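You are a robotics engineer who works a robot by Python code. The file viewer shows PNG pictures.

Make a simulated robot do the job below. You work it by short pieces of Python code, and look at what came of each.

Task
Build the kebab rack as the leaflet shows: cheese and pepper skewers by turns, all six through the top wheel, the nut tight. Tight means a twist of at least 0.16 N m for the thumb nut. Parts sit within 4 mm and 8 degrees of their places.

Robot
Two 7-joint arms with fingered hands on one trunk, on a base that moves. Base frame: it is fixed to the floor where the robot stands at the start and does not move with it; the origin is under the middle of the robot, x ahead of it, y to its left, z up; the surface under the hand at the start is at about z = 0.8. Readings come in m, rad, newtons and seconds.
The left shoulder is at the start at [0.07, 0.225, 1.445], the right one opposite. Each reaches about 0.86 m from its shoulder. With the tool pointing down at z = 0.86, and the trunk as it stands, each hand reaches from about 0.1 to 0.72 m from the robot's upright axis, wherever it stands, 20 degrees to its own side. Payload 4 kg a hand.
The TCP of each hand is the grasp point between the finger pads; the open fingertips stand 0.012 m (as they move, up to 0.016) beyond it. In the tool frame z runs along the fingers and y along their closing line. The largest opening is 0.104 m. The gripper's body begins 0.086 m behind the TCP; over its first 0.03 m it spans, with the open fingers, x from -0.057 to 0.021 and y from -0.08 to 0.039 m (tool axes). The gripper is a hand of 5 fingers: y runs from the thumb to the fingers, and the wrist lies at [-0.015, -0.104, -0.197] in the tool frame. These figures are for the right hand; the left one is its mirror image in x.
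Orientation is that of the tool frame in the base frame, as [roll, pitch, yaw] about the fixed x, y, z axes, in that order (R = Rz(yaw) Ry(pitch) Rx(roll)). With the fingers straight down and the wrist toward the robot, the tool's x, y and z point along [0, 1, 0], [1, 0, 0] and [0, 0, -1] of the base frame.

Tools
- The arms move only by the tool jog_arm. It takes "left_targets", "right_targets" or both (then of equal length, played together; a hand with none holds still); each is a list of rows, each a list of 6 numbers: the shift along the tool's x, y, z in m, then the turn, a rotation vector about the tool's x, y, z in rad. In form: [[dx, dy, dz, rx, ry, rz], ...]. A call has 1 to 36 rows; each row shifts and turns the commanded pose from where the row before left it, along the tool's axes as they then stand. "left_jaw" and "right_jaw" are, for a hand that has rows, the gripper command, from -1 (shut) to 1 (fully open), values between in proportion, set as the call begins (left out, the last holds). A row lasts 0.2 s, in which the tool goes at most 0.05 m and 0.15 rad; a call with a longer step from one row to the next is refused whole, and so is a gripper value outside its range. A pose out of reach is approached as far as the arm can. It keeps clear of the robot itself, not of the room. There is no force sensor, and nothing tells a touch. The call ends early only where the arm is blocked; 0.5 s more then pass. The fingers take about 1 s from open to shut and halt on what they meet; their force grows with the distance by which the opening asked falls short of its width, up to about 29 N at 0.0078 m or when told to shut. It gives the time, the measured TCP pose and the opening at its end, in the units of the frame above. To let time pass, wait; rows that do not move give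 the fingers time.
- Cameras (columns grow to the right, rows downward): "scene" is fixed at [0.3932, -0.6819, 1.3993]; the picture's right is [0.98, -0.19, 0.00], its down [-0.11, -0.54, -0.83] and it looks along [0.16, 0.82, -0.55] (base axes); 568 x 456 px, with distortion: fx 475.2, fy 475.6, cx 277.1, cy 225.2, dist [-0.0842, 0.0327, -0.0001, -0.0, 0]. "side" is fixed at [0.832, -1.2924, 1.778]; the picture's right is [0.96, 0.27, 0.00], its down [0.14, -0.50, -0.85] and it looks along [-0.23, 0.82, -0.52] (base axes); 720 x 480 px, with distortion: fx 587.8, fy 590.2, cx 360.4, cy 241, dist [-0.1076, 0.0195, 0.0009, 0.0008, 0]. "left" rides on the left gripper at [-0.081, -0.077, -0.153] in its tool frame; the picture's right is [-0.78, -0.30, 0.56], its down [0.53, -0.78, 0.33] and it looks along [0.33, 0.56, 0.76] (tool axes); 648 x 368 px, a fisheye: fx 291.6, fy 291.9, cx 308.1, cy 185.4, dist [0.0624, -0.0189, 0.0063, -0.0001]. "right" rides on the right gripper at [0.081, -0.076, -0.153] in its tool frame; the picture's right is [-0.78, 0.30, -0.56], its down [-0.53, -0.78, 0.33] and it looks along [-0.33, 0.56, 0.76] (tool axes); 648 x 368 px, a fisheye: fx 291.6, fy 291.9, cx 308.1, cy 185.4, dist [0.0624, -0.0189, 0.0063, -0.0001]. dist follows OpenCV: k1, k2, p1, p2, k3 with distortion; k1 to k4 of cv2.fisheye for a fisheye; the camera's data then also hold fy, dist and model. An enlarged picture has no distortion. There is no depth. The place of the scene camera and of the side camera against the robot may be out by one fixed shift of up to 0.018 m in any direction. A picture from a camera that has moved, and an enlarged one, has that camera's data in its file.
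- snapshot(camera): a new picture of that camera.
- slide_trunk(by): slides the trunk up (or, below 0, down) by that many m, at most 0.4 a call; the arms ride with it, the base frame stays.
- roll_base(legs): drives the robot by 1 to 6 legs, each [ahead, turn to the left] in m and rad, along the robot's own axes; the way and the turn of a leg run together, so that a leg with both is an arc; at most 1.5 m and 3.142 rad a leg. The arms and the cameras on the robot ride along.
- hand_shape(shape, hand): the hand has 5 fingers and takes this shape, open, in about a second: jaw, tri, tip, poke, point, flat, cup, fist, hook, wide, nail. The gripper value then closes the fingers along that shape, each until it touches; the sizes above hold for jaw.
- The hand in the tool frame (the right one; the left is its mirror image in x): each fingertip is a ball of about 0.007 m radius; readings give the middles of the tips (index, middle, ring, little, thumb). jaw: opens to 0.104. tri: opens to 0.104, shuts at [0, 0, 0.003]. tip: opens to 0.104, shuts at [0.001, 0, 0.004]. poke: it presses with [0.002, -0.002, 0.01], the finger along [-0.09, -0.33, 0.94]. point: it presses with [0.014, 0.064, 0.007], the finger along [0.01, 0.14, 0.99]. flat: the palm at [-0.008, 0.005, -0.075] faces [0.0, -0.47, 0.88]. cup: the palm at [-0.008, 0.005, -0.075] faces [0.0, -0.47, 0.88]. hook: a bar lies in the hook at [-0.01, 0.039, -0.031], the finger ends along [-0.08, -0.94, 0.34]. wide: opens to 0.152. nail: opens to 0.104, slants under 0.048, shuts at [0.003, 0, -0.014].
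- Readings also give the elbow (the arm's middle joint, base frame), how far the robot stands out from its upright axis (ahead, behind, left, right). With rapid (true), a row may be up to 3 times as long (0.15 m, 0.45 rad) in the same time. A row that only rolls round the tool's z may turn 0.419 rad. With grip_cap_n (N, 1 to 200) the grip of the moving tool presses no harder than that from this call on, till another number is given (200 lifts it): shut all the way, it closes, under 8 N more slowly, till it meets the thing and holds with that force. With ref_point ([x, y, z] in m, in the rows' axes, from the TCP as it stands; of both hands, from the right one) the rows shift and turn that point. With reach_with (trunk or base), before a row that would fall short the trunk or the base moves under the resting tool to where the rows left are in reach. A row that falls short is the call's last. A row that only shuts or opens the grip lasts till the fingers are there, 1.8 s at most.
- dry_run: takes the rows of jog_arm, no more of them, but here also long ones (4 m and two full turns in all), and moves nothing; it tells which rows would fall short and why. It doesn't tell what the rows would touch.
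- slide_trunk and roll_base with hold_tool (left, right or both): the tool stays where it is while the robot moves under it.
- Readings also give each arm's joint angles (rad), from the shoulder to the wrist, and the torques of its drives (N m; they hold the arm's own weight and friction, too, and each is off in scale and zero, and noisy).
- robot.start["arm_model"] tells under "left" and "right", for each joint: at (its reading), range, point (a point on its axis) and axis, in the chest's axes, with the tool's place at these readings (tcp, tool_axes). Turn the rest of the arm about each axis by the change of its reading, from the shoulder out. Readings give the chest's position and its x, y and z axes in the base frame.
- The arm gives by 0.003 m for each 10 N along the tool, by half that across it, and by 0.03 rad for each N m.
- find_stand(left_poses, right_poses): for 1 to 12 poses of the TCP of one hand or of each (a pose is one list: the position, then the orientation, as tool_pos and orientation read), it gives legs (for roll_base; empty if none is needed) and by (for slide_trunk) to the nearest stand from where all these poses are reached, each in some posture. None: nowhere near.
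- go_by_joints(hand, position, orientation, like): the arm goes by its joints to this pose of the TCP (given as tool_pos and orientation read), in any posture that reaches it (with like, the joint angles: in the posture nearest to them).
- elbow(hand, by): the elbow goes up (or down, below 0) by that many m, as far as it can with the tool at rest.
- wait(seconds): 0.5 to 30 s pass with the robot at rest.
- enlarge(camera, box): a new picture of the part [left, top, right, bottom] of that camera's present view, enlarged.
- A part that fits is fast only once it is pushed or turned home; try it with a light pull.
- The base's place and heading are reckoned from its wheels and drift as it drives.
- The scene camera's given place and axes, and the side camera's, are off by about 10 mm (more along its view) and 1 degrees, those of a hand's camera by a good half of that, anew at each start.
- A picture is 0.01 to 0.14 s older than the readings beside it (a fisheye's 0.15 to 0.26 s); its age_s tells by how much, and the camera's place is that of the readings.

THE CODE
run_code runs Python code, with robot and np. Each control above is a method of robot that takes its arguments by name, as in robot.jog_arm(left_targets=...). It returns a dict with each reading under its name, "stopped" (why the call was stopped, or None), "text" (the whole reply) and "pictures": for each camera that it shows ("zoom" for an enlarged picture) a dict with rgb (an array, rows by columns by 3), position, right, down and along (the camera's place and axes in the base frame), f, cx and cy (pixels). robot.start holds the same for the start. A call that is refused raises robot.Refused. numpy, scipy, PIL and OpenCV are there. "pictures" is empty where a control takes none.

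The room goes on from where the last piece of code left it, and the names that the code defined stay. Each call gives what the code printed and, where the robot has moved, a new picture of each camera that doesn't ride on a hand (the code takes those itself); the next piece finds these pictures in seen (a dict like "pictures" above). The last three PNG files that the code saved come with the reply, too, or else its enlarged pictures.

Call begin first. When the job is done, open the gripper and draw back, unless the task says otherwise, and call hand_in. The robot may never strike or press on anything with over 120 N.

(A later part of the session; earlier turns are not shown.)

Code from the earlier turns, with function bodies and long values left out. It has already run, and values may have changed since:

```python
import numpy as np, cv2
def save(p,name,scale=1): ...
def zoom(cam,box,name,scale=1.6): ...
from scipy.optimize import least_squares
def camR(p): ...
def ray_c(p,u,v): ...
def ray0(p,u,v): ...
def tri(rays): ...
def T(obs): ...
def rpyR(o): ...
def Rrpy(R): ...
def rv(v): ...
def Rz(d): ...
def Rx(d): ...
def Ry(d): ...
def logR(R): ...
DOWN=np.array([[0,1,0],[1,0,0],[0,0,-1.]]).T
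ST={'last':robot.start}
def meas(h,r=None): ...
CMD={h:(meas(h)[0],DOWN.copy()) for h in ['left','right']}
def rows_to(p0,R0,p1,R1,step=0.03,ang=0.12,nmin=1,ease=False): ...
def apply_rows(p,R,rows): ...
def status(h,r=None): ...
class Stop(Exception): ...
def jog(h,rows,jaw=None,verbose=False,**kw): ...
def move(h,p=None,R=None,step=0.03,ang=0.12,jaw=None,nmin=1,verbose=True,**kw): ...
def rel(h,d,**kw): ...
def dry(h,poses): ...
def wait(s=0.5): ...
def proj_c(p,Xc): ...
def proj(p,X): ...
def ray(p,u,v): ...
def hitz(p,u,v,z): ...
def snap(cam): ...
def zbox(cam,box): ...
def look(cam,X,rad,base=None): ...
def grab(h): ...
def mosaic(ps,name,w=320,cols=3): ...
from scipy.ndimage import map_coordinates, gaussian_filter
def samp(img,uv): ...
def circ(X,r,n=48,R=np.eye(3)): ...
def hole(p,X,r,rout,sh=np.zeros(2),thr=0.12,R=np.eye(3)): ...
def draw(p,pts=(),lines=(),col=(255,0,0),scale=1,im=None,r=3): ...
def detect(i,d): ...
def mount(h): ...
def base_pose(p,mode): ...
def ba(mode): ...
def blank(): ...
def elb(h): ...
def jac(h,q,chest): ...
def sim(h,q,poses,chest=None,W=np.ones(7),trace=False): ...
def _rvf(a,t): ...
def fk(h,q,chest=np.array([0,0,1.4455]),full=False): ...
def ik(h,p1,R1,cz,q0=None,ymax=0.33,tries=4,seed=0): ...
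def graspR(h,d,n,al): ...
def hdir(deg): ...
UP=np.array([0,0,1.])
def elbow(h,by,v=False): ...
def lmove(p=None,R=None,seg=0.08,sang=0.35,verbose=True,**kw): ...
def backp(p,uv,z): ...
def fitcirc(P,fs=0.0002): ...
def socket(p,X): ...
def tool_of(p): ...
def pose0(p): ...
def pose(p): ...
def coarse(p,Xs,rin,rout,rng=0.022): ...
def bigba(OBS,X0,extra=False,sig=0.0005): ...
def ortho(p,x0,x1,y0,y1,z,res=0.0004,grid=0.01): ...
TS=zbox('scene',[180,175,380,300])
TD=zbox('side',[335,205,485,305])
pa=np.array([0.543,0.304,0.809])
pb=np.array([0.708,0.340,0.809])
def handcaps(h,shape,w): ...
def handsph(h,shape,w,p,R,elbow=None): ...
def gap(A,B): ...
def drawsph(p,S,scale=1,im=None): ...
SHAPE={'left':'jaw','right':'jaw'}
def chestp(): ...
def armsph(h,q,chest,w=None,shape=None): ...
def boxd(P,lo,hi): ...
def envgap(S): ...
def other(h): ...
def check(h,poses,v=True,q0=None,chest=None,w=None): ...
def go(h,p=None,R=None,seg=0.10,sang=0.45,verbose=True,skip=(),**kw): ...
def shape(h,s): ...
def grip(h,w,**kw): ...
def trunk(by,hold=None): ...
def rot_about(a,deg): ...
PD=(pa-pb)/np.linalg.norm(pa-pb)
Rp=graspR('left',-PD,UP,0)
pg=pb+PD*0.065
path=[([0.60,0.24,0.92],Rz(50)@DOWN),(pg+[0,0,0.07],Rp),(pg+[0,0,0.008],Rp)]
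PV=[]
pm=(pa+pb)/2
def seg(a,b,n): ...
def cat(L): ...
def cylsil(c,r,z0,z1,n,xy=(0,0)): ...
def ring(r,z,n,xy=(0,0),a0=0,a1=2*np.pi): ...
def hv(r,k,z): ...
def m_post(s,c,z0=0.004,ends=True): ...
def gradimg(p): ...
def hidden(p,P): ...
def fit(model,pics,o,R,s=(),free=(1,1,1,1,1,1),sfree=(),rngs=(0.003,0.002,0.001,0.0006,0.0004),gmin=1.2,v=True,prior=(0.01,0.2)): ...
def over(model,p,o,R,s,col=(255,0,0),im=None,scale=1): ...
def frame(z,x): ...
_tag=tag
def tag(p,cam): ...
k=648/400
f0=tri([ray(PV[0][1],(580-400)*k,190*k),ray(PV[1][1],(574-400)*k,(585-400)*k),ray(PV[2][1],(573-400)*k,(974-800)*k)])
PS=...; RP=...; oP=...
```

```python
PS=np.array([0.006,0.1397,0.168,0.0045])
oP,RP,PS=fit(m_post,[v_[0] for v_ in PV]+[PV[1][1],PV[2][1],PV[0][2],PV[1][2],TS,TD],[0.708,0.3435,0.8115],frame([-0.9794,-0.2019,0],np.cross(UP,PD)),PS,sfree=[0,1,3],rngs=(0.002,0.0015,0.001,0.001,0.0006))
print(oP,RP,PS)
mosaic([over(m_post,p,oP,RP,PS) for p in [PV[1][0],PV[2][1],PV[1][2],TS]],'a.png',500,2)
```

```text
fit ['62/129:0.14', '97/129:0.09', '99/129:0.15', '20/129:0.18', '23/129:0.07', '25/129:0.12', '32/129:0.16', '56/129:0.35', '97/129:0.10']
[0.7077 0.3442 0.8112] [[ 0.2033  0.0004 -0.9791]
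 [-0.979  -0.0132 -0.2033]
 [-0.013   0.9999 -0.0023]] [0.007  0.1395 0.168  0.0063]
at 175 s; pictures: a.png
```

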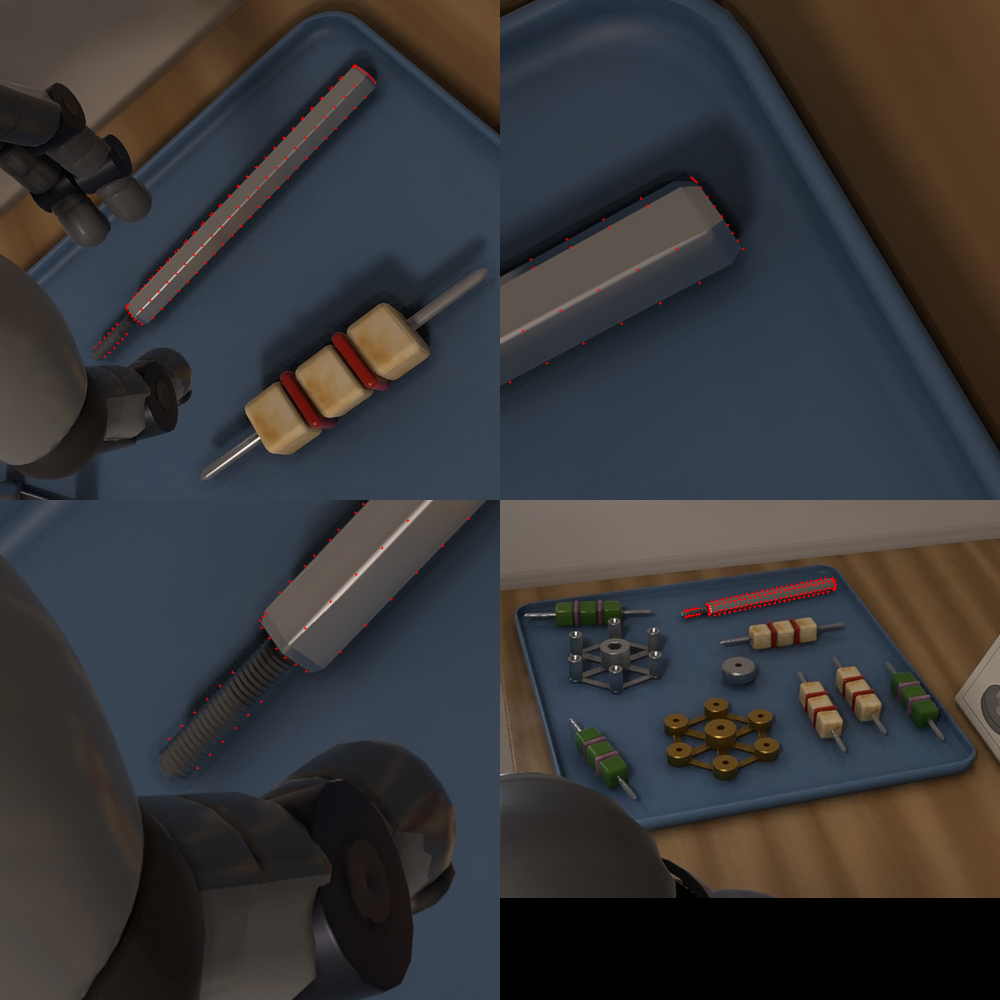

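```python
def est(h):
    return tool_of(snap(h))
def trim(h,p,R=None,n=2,tol=0.0005,axes=(1,1,1)):
    "nudge the commanded pose till the hand reads p"
    for i in range(n):
        wait(0.5); pe,Re=est(h); e=(np.array(p)-pe)*np.array(axes); w=np.zeros(3) if R is None else logR(R@Re.T)
        if np.abs(e).max()<tol and np.linalg.norm(w)<0.003: break
        if np.linalg.norm(e)>0.008: raise Stop(f'trim too large {e}')
        move(h,CMD[h][0]+e*0.9,rv(w*0.9)@CMD[h][1],verbose=False,nmin=2)
    else:
        wait(0.5); pe,Re=est(h); e=np.array(p)-pe
    print('trim',h,'left over mm',(e*1000).round(1)); return pe,Re
PS=np.array([0.0069,0.14,0.17,0.0057]); PD=np.array([-0.9791,-0.2033,0]); oP[2]=0.811
Rp=graspR('left',-PD,UP,0); pg=oP+PD*0.060; pg[2]=0.8165
grip('left',0.032)
go('left',pg+[0,0,0.03],Rp); go('left',pg+[0,0,0.008],Rp,step=0.01); trim('left',pg+[0,0,0.008],Rp)
rel('left',[0,0,-0.005],step=0.003); trim('left',pg+[0,0,0.003],Rp,n=1)
rel('left',[0,0,-0.003],step=0.002); wait(); print(status('left'),est('left')[0]-pg, ST['last']['left_joint torques'])
mosaic([look('left',pg,0.04),look('scene',pg,0.08),look('side',pg,0.1)],'a.png',450,3)
```

```text
left t=179.0 p=[0.6508 0.3318 0.8474] err_mm=[ 1.9 -0.2  0.9] rot_deg=[-0.04  0.05 -0.01] w=0.0312 q=[ 0.94  0.05 -0.15  0.63 -0.48 -1.72  1.78] elbow [0.3492, 0.2406, 1.066] out [0.7, 0.27, 0.391, 0.554]
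left t=180.1 p=[0.6504 0.3324 0.8247] err_mm=[1.5 0.4 0.2] rot_deg=[ 0.03  0.01 -0.01] w=0.0312 q=[ 0.95  0.04 -0.15  0.54 -0.48 -1.64  1.82] elbow [0.3516, 0.2356, 1.0713] out [0.701, 0.27, 0.391, 0.553]
trim left left over mm [ 0.4 -0.2 -0.3]
left t=184.5 p=[0.6488 0.3309 0.8191] err_mm=[1.5 0.  0.2] rot_deg=[0.   0.29 0.05] w=0.0313 q=[ 0.96  0.04 -0.15  0.51 -0.48 -1.63  1.83]
trim left left over mm [0.7 0.4 0.5]
left t=187.7 p=[0.6491 0.3315 0.8187] err_mm=[ 1.9 -0.3  2.7] rot_deg=[-0.23  0.14 -0.01] w=0.0312 q=[ 0.94  0.04 -0.15  0.53 -0.48 -1.63  1.83]
left t=188.3 p=[0.6489 0.3314 0.8185] err_mm=[ 1.7 -0.4  2.5] rot_deg=[-0.23  0.14 -0.01] w=0.0316 q=[ 0.94  0.04 -0.15  0.53 -0.48 -1.63  1.83] [-0.0003 -0.0002  0.0017] [18.47, 0.65, 0.05, 6.34, -0.76, -0.23, 0.0]
at 189 s; pictures: scene, side, a.png
```

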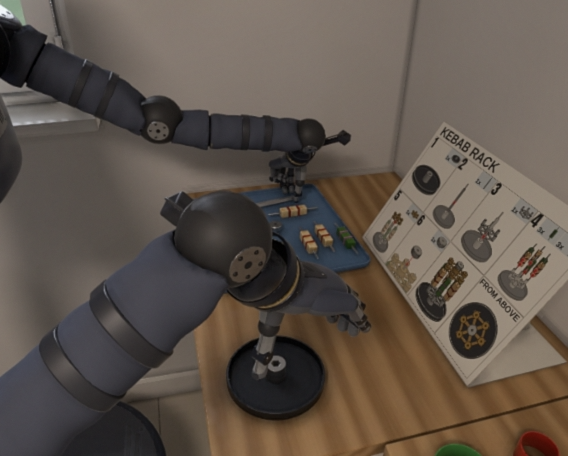

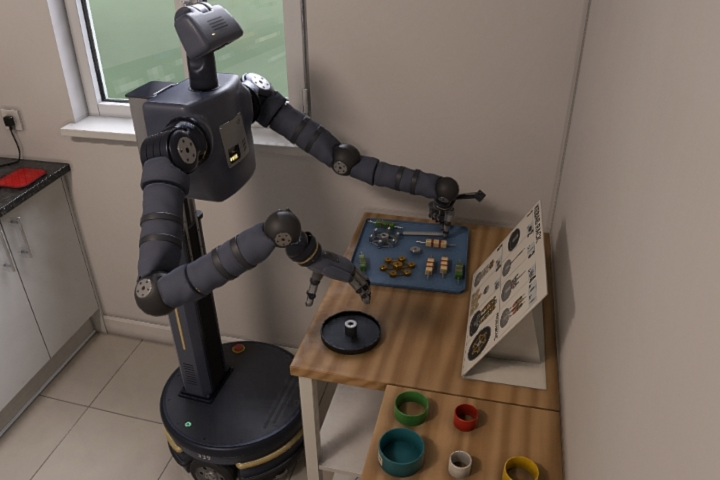

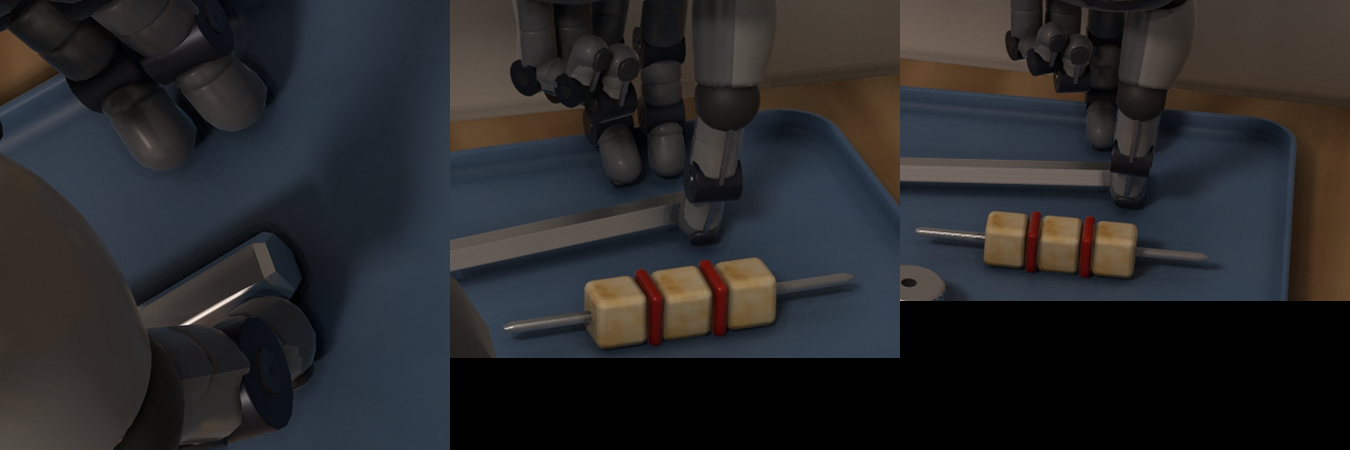

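```python
T2=zbox('scene',[180,175,380,300]); D2=zbox('side',[335,205,485,305])
mosaic([TD,D2],'a.png',720,2)
b=snap('left'); save(b,'b.png',1.5)
print(ST['last']['text'])
```

```text
time_s: 188.3
left_tool_pos: [0.6489, 0.3314, 0.8185]
left_orientation: [-3.139, 0.0, -2.937]
left_width: 0.0316
left_shape: tri
left_fingertips: [[-0.0091, 0.0235, 0.0048], [0.0095, 0.0225, 0.0041], [0.0246, -0.0074, -0.0548], [0.0358, -0.0077, -0.0617], [0.0003, -0.0239, 0.0029]]
left_joint angles: [0.942, 0.042, -0.152, 0.529, -0.476, -1.628, 1.831]
left_joint torques: [18.47, 0.65, 0.05, 6.34, -0.76, -0.23, 0.0]
left_elbow: [0.3485, 0.2377, 1.0654]
right_tool_pos: [0.5014, -0.3285, 1.0006]
right_orientation: [3.14, 0.0, 2.094]
right_width: 0.0954
right_shape: jaw
right_fingertips: [[0.0054, 0.0591, 0.0035], [-0.0109, 0.0593, 0.0026], [-0.0269, 0.0597, 0.0001], [-0.0428, 0.0567, -0.0188], [0.0009, -0.0591, 0.0024]]
right_joint angles: [0.326, 0.866, -0.028, 1.96, 1.112, -1.466, -0.138]
right_joint torques: [13.83, 12.02, 4.69, 3.94, 0.17, 0.82, -0.01]
right_elbow: [0.1564, -0.4757, 1.0494]
trunk travel left (down, up): [-0.74, 0.2]
robot x, y, heading: [0.0014, 0.0029, 0.001]
stands out: [0.699, 0.27, 0.391, 0.553]
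chest position: [0.0013, 0.0009, 1.2453]
chest axes: [[1.0, 0.0, -0.0001], [0.0, 1.0, 0.0002], [0.0001, -0.0002, 1.0]]
at 192 s; pictures: a.png, b.png
```

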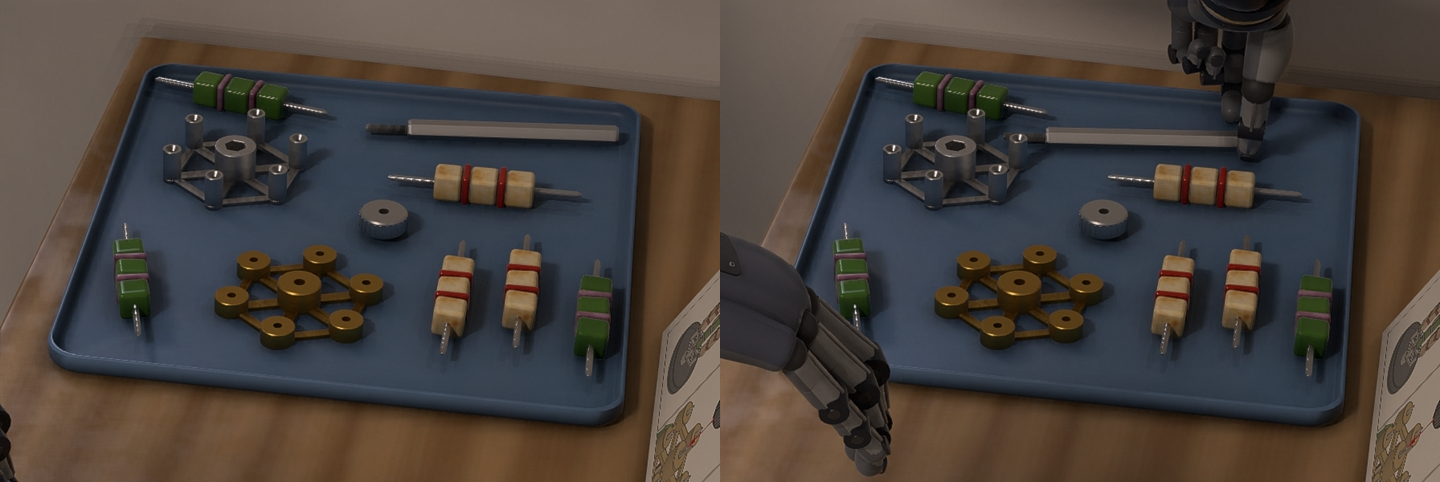

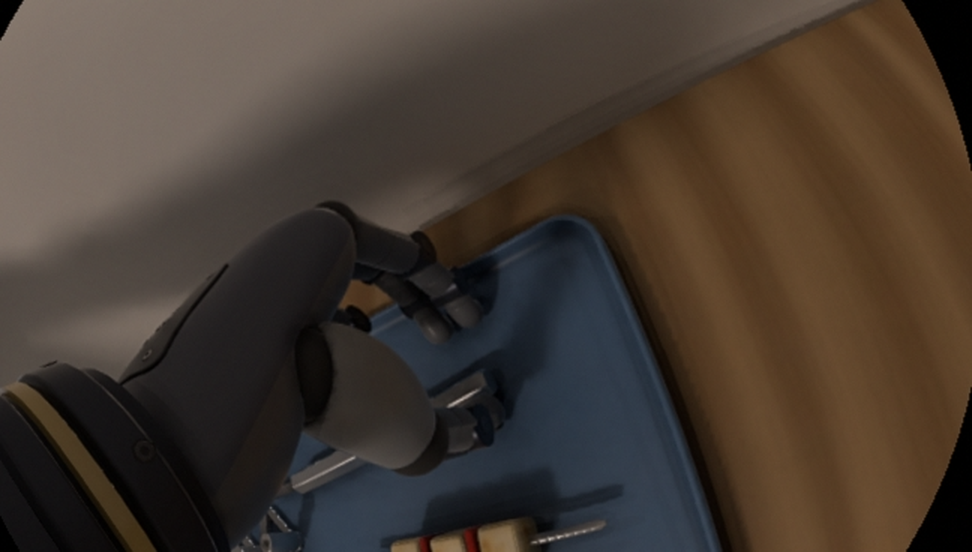

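```python
rel('left',[0,0,0.01],step=0.005); rel('left',[0,0,0.04],step=0.02)
go('left',[0.585,0.305,0.875]); wait(1)
c0=np.array([0.575,0.305,0.811])
A1=[look('left',c0,0.1),look('scene',c0,0.11),look('side',c0,0.12)]
wait(2)
A2=[look('left',c0,0.1),look('scene',c0,0.11),look('side',c0,0.12)]
print([np.abs(a['rgb'].astype(float)-b['rgb']).mean().round(2) if a['rgb'].shape==b['rgb'].shape else None for a,b in zip(A1,A2)])
mosaic([ortho(A2[0],0.46,0.70,0.24,0.38,0.811,0.0004,0.02),ortho(A2[1],0.46,0.70,0.24,0.38,0.811,0.0004,0.02),A2[0]],'a.png',600,3)
```

```text
left t=194.8 p=[0.6474 0.3313 0.8268] err_mm=[ 0.2 -0.5  0.8] rot_deg=[-0.25  0.2  -0.01] w=0.0313 q=[ 0.93  0.04 -0.15  0.58 -0.48 -1.66  1.81]
left t=195.6 p=[0.648  0.3314 0.8656] err_mm=[ 0.8 -0.4 -0.4] rot_deg=[-0.23  0.14 -0.01] w=0.0313 q=[ 0.92  0.06 -0.15  0.74 -0.48 -1.78  1.74]
left t=195.6 p=[0.648  0.3314 0.8656] err_mm=[ 0.8 -0.4 -0.4] rot_deg=[-0.23  0.14 -0.01] w=0.0313 q=[ 0.92  0.06 -0.15  0.74 -0.48 -1.78  1.74] elbow [0.3457, 0.2406, 1.0605] out [0.695, 0.27, 0.391, 0.553]
sim left: short 5.6 margin [1.83 0.45 2.39 0.8  2.33 0.02 1.28] q [ 0.68  0.05 -0.17  1.21 -0.53 -1.99  1.66] elbow [0.291 0.239 1.001] {'wall': 51, 'sill': 73, 'table': 56, 'leaf': 236, 'arm': 313}
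Traceback (most recent call last):
  File "code33", line 3, in <module>
    go('left',[0.585,0.305,0.875]); wait(1)
    ~~^^^^^^^^^^^^^^^^^^^^^^^^^^^^
  File "code25", line 41, in go
    if bad or sh>0.003: print(status(h),elb(h)); check(h,[(pt,Rt)]); raise Stop(f'{h} segment {i}/{n} not run: {bad} short {sh:.4f}')
                                                                     ^^^^^^^^^^^^^^^^^^^^^^^^^^^^^^^^^^^^^^^^^^^^^^^^^^^^^^^^^^^^^^^^
Stop: left segment 1/1 not run: {} short 0.0056
at 196 s; pictures: scene, side
```

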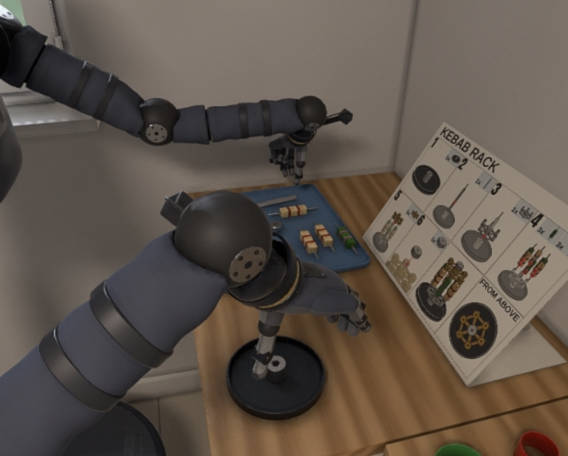

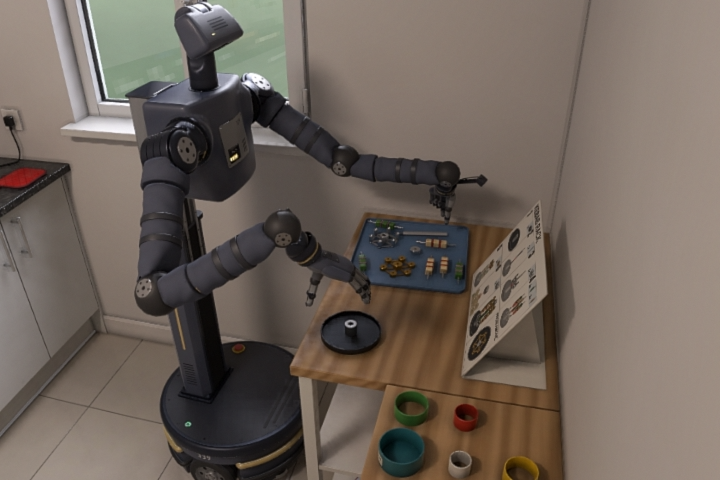

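```python
go('left',[0.61,0.315,0.865]); trunk(0.05,'left')
go('left',[0.575,0.305,0.87]); wait(1)
c0=np.array([0.575,0.305,0.811])
A1=[look('left',c0,0.1),look('scene',c0,0.11),look('side',c0,0.12)]
wait(2)
A2=[look('left',c0,0.1),look('scene',c0,0.11),look('side',c0,0.12)]
print([np.abs(a['rgb'].astype(float)-b['rgb']).mean().round(2) if a['rgb'].shape==b['rgb'].shape else None for a,b in zip(A1,A2)])
mosaic([ortho(A2[0],0.46,0.70,0.24,0.38,0.811,0.0004,0.02),ortho(A2[2],0.46,0.70,0.24,0.38,0.811,0.0004,0.02),A2[0]],'a.png',500,3)
```

```text
left t=198.6 p=[0.6115 0.3142 0.8658] err_mm=[ 1.5 -0.8  0.8] rot_deg=[-0.1   0.06 -0.01] w=0.0313 q=[ 0.76  0.07 -0.19  1.03 -0.47 -1.93  1.71] elbow [0.3098, 0.2437, 1.0218] out [0.659, 0.27, 0.373, 0.553]
chest [0.0002, -0.0008, 1.2917] None
left t=200.2 p=[0.612  0.3133 0.8646] err_mm=[ 2.  -1.7 -0.4] rot_deg=[-0.13  0.22 -0.01] w=0.0313 q=[ 0.75  0.05 -0.18  0.89 -0.47 -1.8   1.79] elbow [0.3104, 0.2394, 1.0631] out [0.661, 0.27, 0.373, 0.553]
right t=200.2 p=[ 0.5022 -0.3305  1.0492] err_mm=[ 2.2 -0.5 -0.8] rot_deg=[ 0.17 -0.07  0.15] w=0.0954 q=[ 0.33  0.87 -0.03  1.96  1.11 -1.47 -0.14] elbow [0.158, -0.4766, 1.0932] out [0.661, 0.27, 0.373, 0.553]
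left t=201.1 p=[0.5772 0.3054 0.8702] err_mm=[2.2 0.4 0.2] rot_deg=[-0.23  0.14 -0.01] w=0.0313 q=[ 0.62  0.06 -0.19  1.14 -0.48 -1.91  1.75] elbow [0.2761, 0.2406, 1.0353] out [0.625, 0.27, 0.364, 0.553]
[np.float64(3.39), np.float64(0.92), np.float64(0.81)]
at 206 s; pictures: scene, side, a.png
```

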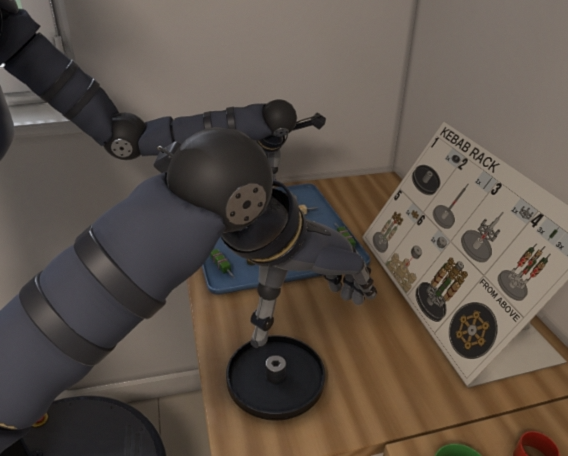

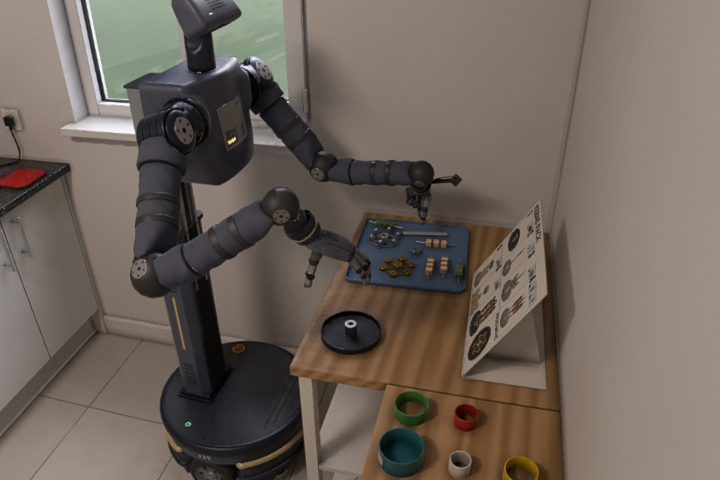

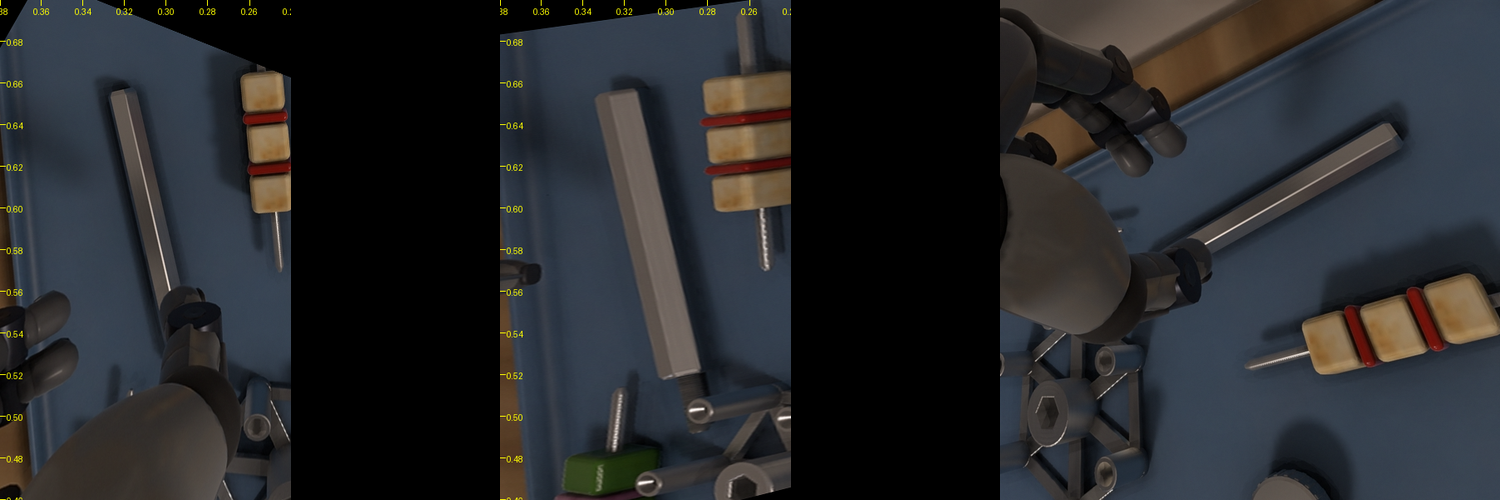

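```python
oP,RP,_=fit(m_post,[A1[0],A2[0],A2[2]],[0.6565,0.3205,0.8115],frame(hdir(193.3),np.cross(UP,PD)),PS,rngs=(0.002,0.0015,0.001,0.0006)); print(oP,RP[:,2],RP[:,0])
PD=RP[:,2]*[1,1,0]; PD/=np.linalg.norm(PD)
Rp=graspR('left',-PD,UP,0); pg=oP+PD*0.058; pg[2]=0.8178
go('left',pg+[0,0,0.03],Rp); go('left',pg+[0,0,0.008],Rp,step=0.01); trim('left',pg+[0,0,0.008],Rp)
rel('left',[0,0,-0.008],step=0.003); wait(); print(status('left'),est('left')[0]-pg)
A3=[look('left',oP+0.04*PD,0.05),look('side',pg,0.1)]
o2,R2,_=fit(m_post,A3,oP,RP,PS,rngs=(0.002,0.001,0.0006)); print(o2-oP)
mosaic([over(m_post,p,oP,RP,PS) for p in A3],'a.png',500,2)
```

```text
fit ['79/129:0.08', '71/129:0.08', '97/129:0.10']
[0.657  0.3219 0.811 ] [-0.975  -0.222  -0.0023] [ 0.222  -0.9748 -0.0228]
left t=208.8 p=[0.6034 0.3087 0.8491] err_mm=[ 2.9 -0.3  1.3] rot_deg=[-0.02 -0.01 -0.19] w=0.0313 q=[ 0.72  0.04 -0.17  0.89 -0.48 -1.79  1.82] elbow [0.3007, 0.2353, 1.0579] out [0.655, 0.27, 0.368, 0.553]
left t=209.9 p=[0.6033 0.3088 0.8267] err_mm=[ 2.8 -0.2  0.9] rot_deg=[ 0.   -0.12 -0.19] w=0.0313 q=[ 0.72  0.03 -0.17  0.81 -0.48 -1.72  1.86] elbow [0.3022, 0.2316, 1.0595] out [0.656, 0.27, 0.367, 0.553]
trim left left over mm [-0.1  0.3  0.2]
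left t=214.8 p=[0.5996 0.3077 0.817 ] err_mm=[ 1.6 -1.7 -0.1] rot_deg=[ 0.13 -0.05 -0.11] w=0.0313 q=[ 0.72  0.03 -0.17  0.78 -0.48 -1.7   1.87]
left t=215.4 p=[0.5997 0.3078 0.817 ] err_mm=[ 1.7 -1.6 -0.1] rot_deg=[ 0.13 -0.05 -0.11] w=0.0313 q=[ 0.72  0.03 -0.17  0.78 -0.48 -1.7   1.87] [-0.0003 -0.0012 -0.0005]
fit ['53/129:0.14', '94/129:0.09']
[-0.0004 -0.0005  0.0001]
at 216 s; pictures: scene, side, a.png
```

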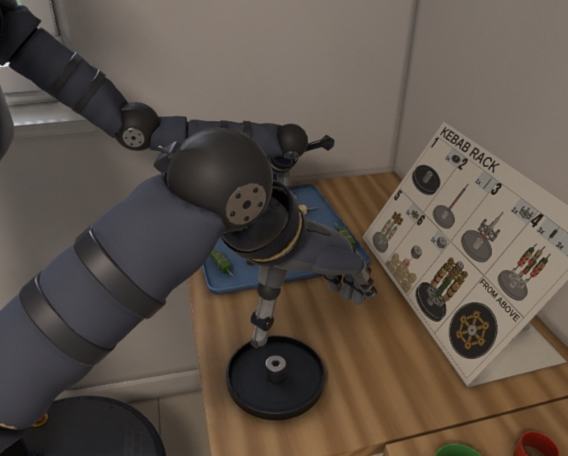

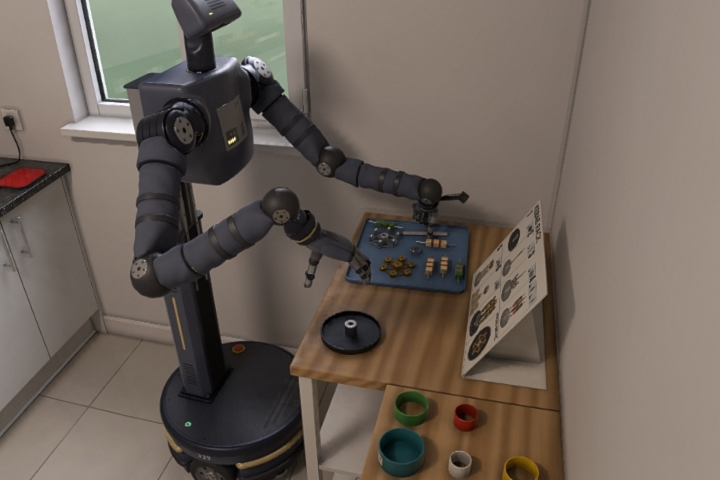

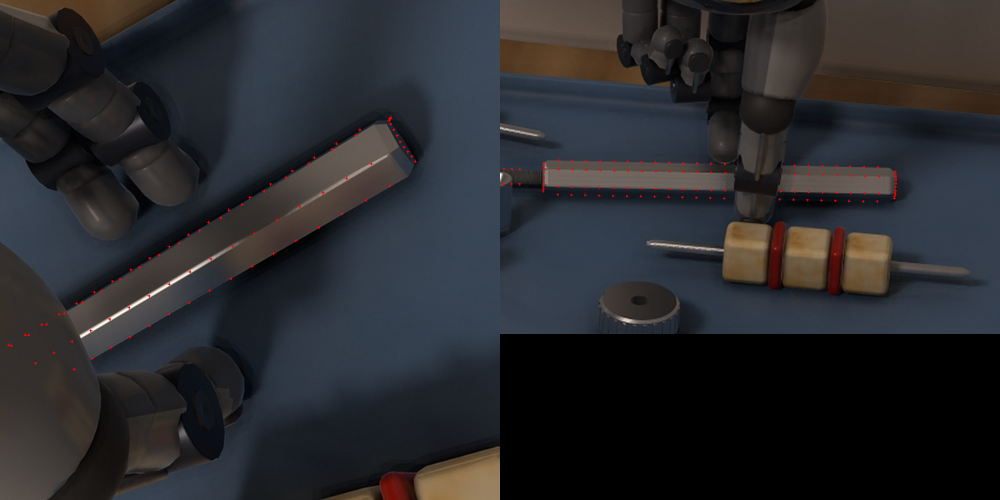

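```python
_hc=handcaps
def handcaps(h,shape,w):
    C=_hc(h,shape,w); m=np.array([1 if h=='right' else -1,1,1]); u=w*500
    C.append((np.array([3,-u*0.45-36,-56])*m/1000,np.array([6,-38,-95])*m/1000,0.015,0.021)); return C
r=grip('left',0,grip_cap_n=7); print(r['left_width'],r['left_fingertips'])
r=jog('left',[[0]*6]*2,jaw=-1,grip_cap_n=16); wait(); print(status('left'),ST['last']['left_fingertips'])
B1=look('left',pg+[0.015,0,-0.005],0.05)
rel('left',[0,0,0.012],step=0.004); wait(); print(ST['last']['left_fingertips'])
A3=[look('left',pg+[0.015,0,0.005],0.05),look('side',pg,0.1)]
mosaic([B1]+A3,'a.png',500,3)
```

```text
0.0092 [[-0.0076, 0.01, 0.0033], [0.0085, 0.0105, 0.0038], [0.0255, -0.007, -0.0587], [0.0363, -0.0082, -0.0648], [-0.0003, -0.011, 0.0025]]
left t=221.0 p=[0.6    0.3074 0.8185] err_mm=[ 2.  -2.   1.4] rot_deg=[ 0.13 -0.05 -0.11] w=0.0080 q=[ 0.72  0.03 -0.17  0.78 -0.48 -1.7   1.87] [[-0.0076, 0.01, 0.0033], [0.0085, 0.0105, 0.0038], [0.0251, -0.0057, -0.0607], [0.037, -0.0071, -0.066], [-0.0002, -0.0116, 0.0027]]
left t=222.5 p=[0.6008 0.3089 0.8289] err_mm=[ 2.8 -0.5 -0.2] rot_deg=[ 0.13 -0.05 -0.11] w=0.0029 q=[ 0.72  0.03 -0.17  0.83 -0.48 -1.74  1.85]
[[-0.0095, 0.0031, 0.0033], [0.007, 0.0021, 0.0026], [0.0243, -0.0071, -0.0577], [0.0364, -0.0081, -0.0642], [-0.0007, -0.004, 0.0023]]
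at 224 s; pictures: scene, side, a.png
```

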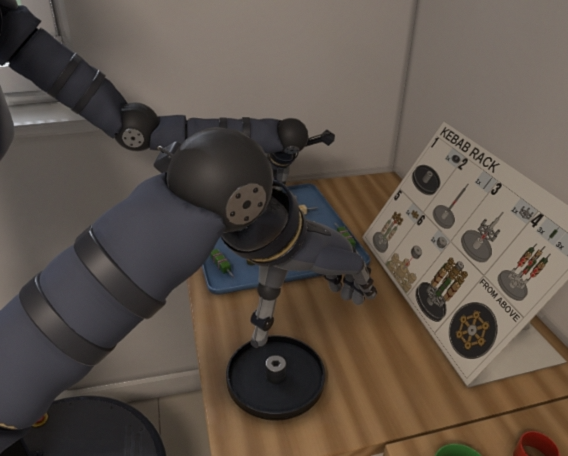

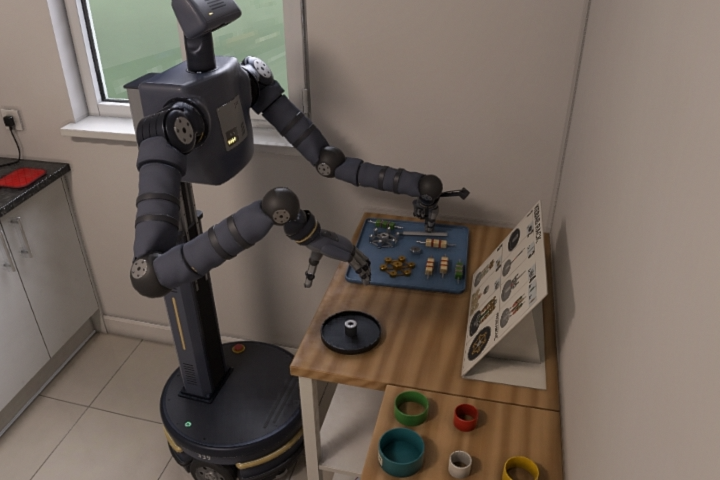

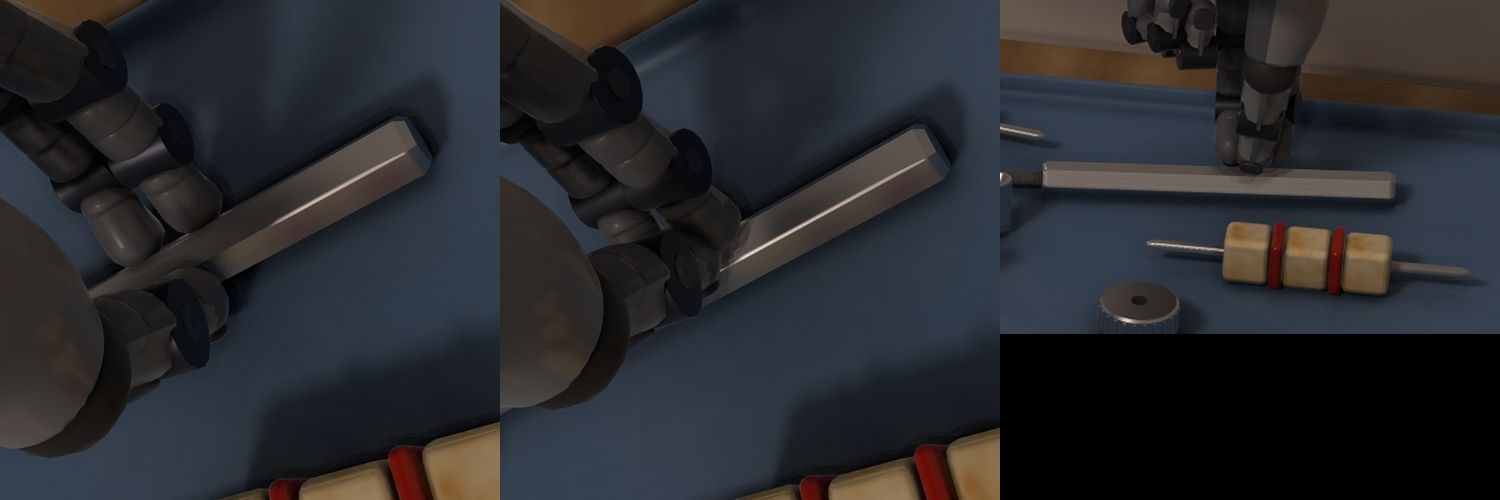

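```python
rel('left',[0,0,0.008],step=0.005); grip('left',0.028); wait()
A3=[look('left',oP+0.04*PD,0.05),look('side',pg,0.1)]
oP,RP,_=fit(m_post,A3,oP,RP,PS,rngs=(0.002,0.001,0.0006)); print(oP,RP[:,2],RP[:,0])
PD=RP[:,2]*[1,1,0]; PD/=np.linalg.norm(PD)
Rp=graspR('left',-PD,UP,0); pg=oP+PD*0.066; pg[2]=0.8178
go('left',pg+[0,0,0.006],Rp,step=0.01); trim('left',pg+[0,0,0.006],Rp)
rel('left',[0,0,-0.005],step=0.003,verbose=False)
for i in range(5):
    rel('left',[0,0,-0.001],verbose=False); wait(); print(CMD['left'][0][2].round(4),meas('left')[0],est('left')[0]-pg,ST['last']['left_joint torques'])
print(ST['last']['left_fingertips'])
mosaic([look('left',pg+[0.015,0,-0.005],0.05),look('side',pg,0.06)],'a.png',450,3)
```

```text
left t=226.4 p=[0.6003 0.309  0.8374] err_mm=[ 2.3 -0.4  0.3] rot_deg=[0.02 0.16 0.07] w=0.0000 q=[ 0.72  0.03 -0.17  0.86 -0.49 -1.77  1.84]
fit ['58/129:0.05', '100/129:0.08']
[0.657  0.3196 0.8102] [-0.9799 -0.1993 -0.0028] [ 0.1994 -0.9798 -0.0132]
left t=231.0 p=[0.5955 0.3062 0.8233] err_mm=[ 3.1 -0.2 -0.5] rot_deg=[ 0.11  0.2  -0.12] w=0.0269 q=[ 0.68  0.03 -0.17  0.87 -0.49 -1.74  1.83] elbow [0.2922, 0.2343, 1.0448] out [0.646, 0.27, 0.364, 0.553]
trim left left over mm [ 0.5 -0.2 -0.2]
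0.8178 [0.5914 0.3062 0.8188] [-0.0009 -0.0001  0.0008] [16.2, 0.73, 0.07, 6.53, -0.73, -0.21, 0.02]
0.8168 [0.5935 0.3057 0.8181] [ 0.0008 -0.0006  0.0001] [16.24, 0.19, 0.4, 6.42, -0.74, -0.21, 0.05]
0.8158 [0.5924 0.3065 0.8172] [-0.0001  0.0001 -0.0009] [15.96, 0.15, 0.29, 6.13, -0.67, -0.22, 0.04]
0.8148 [0.5925 0.3065 0.817 ] [-0.      0.0001 -0.0011] [14.7, -0.08, 0.2, 5.69, -0.44, -0.22, -0.02]
0.8138 [0.5923 0.3064 0.8168] [-0.0002  0.     -0.0013] [14.36, -0.54, 0.43, 5.17, -0.25, 0.0, 0.02]
[[-0.008, 0.0208, 0.0037], [0.0095, 0.0212, 0.0038], [0.0245, -0.0069, -0.0551], [0.0365, -0.0079, -0.0616], [0.0001, -0.0227, 0.0026]]
at 241 s; pictures: scene, side, a.png
```

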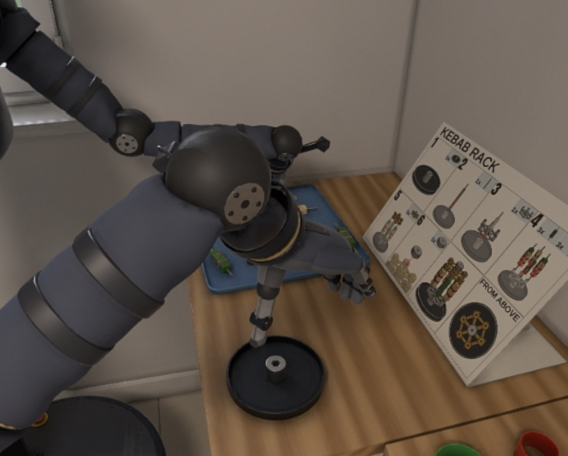

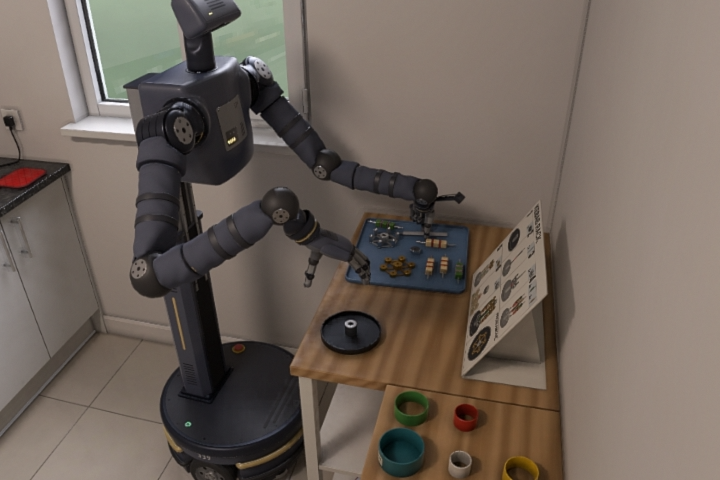

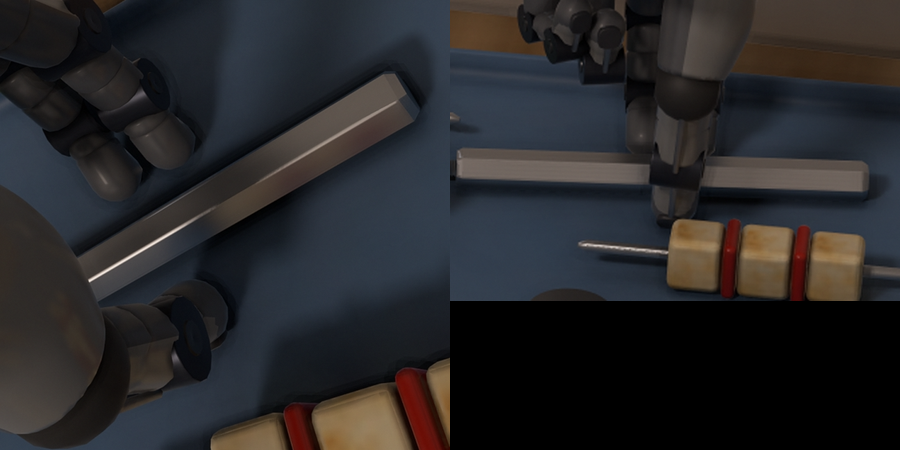

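```python
move('left',CMD['left'][0]+[0,0,0.0003],rot_about(-PD,2.5)@CMD['left'][1],nmin=2); wait()
r=grip('left',0,grip_cap_n=6); wait(); print(status('left'),ST['last']['left_fingertips'])
B1=look('left',pg+[0.015,0,-0.005],0.05)
rel('left',[0,0,0.004],step=0.004); wait(); print(ST['last']['left_fingertips'])
rel('left',[0,0,0.008],step=0.004); wait(); print(ST['last']['left_fingertips'])
A3=[look('left',pg+[0.015,0,0.005],0.05),look('side',pg,0.1)]
mosaic([B1]+A3,'a.png',450,3)
```

```text
left t=243.7 p=[0.5919 0.3054 0.8168] err_mm=[ 2.6 -1.1  2.7] rot_deg=[-0.17 -0.31  0.1 ] w=0.0284 q=[ 0.68  0.02 -0.19  0.84 -0.52 -1.72  1.87]
left t=246.7 p=[0.5921 0.305  0.817 ] err_mm=[ 2.8 -1.5  2.9] rot_deg=[-0.06 -0.28  0.1 ] w=0.0049 q=[ 0.68  0.02 -0.19  0.84 -0.52 -1.73  1.87] [[-0.0092, 0.008, 0.0039], [0.0083, 0.0086, 0.004], [0.0243, -0.0057, -0.0619], [0.0366, -0.0069, -0.0673], [0.0004, -0.0141, 0.0023]]
left t=247.5 p=[0.5913 0.3047 0.8184] err_mm=[ 2.  -1.8  0.3] rot_deg=[-0.15 -0.13  0.1 ] w=0.0054 q=[ 0.68  0.02 -0.19  0.85 -0.52 -1.74  1.87]
[[-0.0092, 0.008, 0.0039], [0.0092, 0.0084, 0.0036], [0.0248, -0.0064, -0.063], [0.0366, -0.0069, -0.0673], [0.0001, -0.0132, 0.0034]]
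left t=249.1 p=[0.5909 0.3071 0.8264] err_mm=[1.6 0.6 0.3] rot_deg=[-0.12 -0.    0.05] w=0.0042 q=[ 0.68  0.03 -0.19  0.88 -0.52 -1.76  1.85]
[[-0.0085, 0.0031, 0.0038], [0.0091, 0.004, 0.0043], [0.0249, -0.0064, -0.0558], [0.0353, -0.0075, -0.063], [0.0002, -0.0065, 0.0033]]
at 250 s; pictures: scene, side, a.png
```

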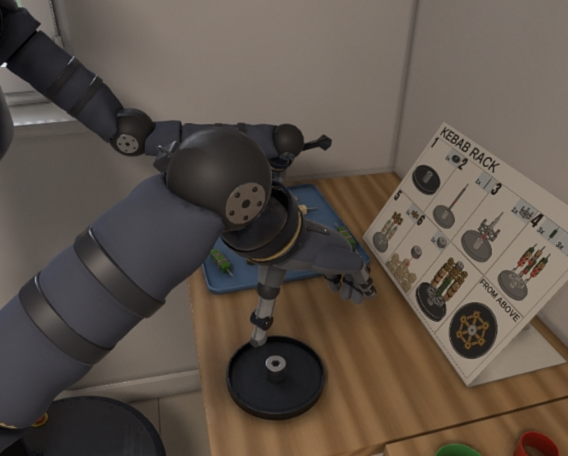

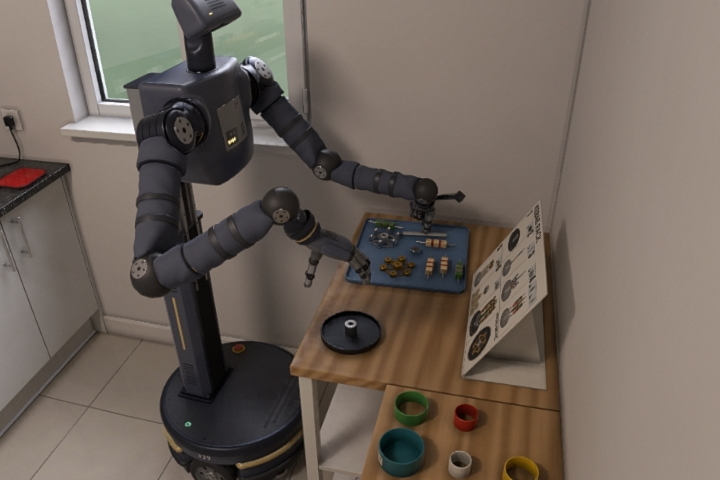

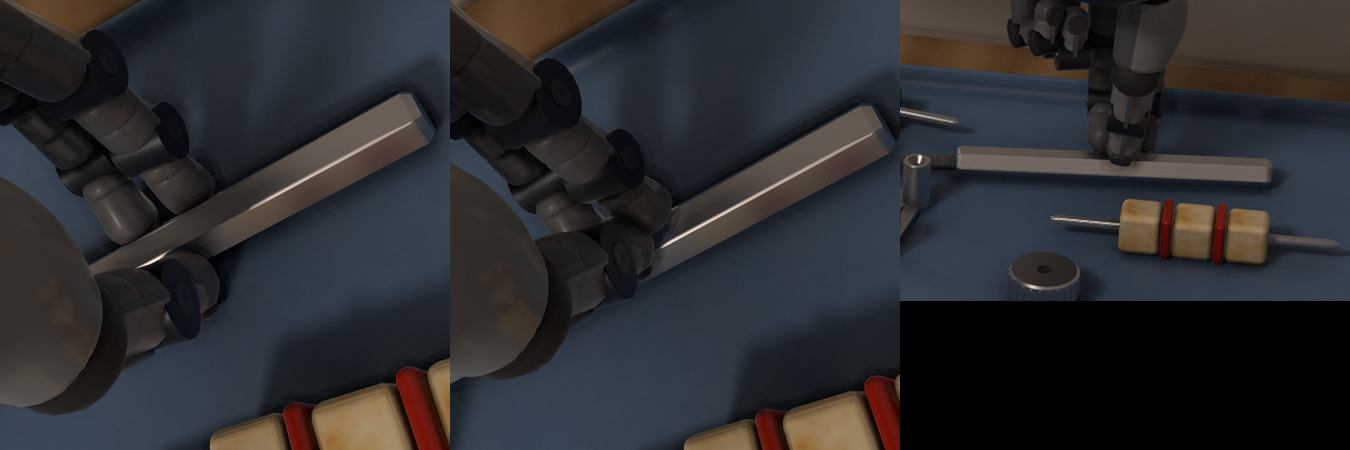

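```python
rel('left',[0,0,0.03],step=0.01,verbose=False); grip('left',0.04); 
def rbox(c,cen,hs,rho,which,n=(5,5,5)):
    "outline of a rounded box; which: function(axis, signs)->bool"
    L=[]; cen=np.array(cen,float); hs=np.array(hs,float)
    for ax in range(3):
        i,j=[k for k in range(3) if k!=ax]
        for si in(1,-1):
            for sj in(1,-1):
                m=cen.copy(); m[i]+=si*(hs[i]-rho); m[j]+=sj*(hs[j]-rho); v=c-m
                fi,fj=v[i]*si>0,v[j]*sj>0
                if fi==fj or not which(ax,si,sj): continue
                nn=np.zeros(3); nn[i],nn[j]=-v[j],v[i]; nn/=np.linalg.norm(nn)
                if nn[i]*si+nn[j]*sj<0: nn=-nn
                e=np.zeros(3); e[ax]=max(hs[ax]-rho-0.0005,0.0005); L.append(seg(m+rho*nn-e,m+rho*nn+e,n[ax]))
    return L
def m_skew(s,c):
    "origin in the middle; s: cube half width, cube pitch, cube half length, pin radius, half length"
    a,pit,hl,rp,L=s; out=[]; c=np.round(c,3)
    for k in(-1,0,1):
        out+=rbox(c,[0,0,k*pit],[a,a,hl],0.0025,lambda ax,si,sj:ax==2 or (k!=0 and sj==k))
    for k in(-1,1):
        hid=0 if c[2]*k>pit+hl else min(0.02,0.012*abs(c[2]-k*(pit+hl))/np.hypot(c[0],c[1]))
        out+=cylsil(c,rp,k*(0.0355+hid),k*0.057,12)
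    return cat(out)
SK=np.array([0.01,0.024,0.01,0.002,0.062])
ch1=[v_[0] for v_ in PV]+[TS,TD,A2[0]]
oS,RS,SK2=fit(m_skew,ch1,[0.634,0.2545,0.816],frame(hdir(5.5),UP),SK,sfree=[0,1,2,3],rngs=(0.003,0.002,0.001,0.0006)); print(oS,RS,SK2)
ims=[over(m_skew,p,oS,RS,SK2) for p in ch1[:3]]
for p,im in zip(ch1,ims): draw(p,proj(p,[oS+RS[:,2]*0.062,oS-RS[:,2]*0.062]),im=im,col=(0,255,0))
mosaic(ims[1:],'a.png',648,2)
```

```text
fit ['50/98:0.18', '50/98:0.21', '45/98:0.16', '44/98:0.22', '24/98:0.41', '30/98:0.28']
[0.6344 0.2543 0.8141] [[ 0.0187  0.1171  0.9929]
 [-0.0152 -0.993   0.1174]
 [ 0.9997 -0.0173 -0.0167]] [ 0.01    4.1027 -4.0696  0.0018  0.062 ]
at 255 s; pictures: scene, side, a.png
```

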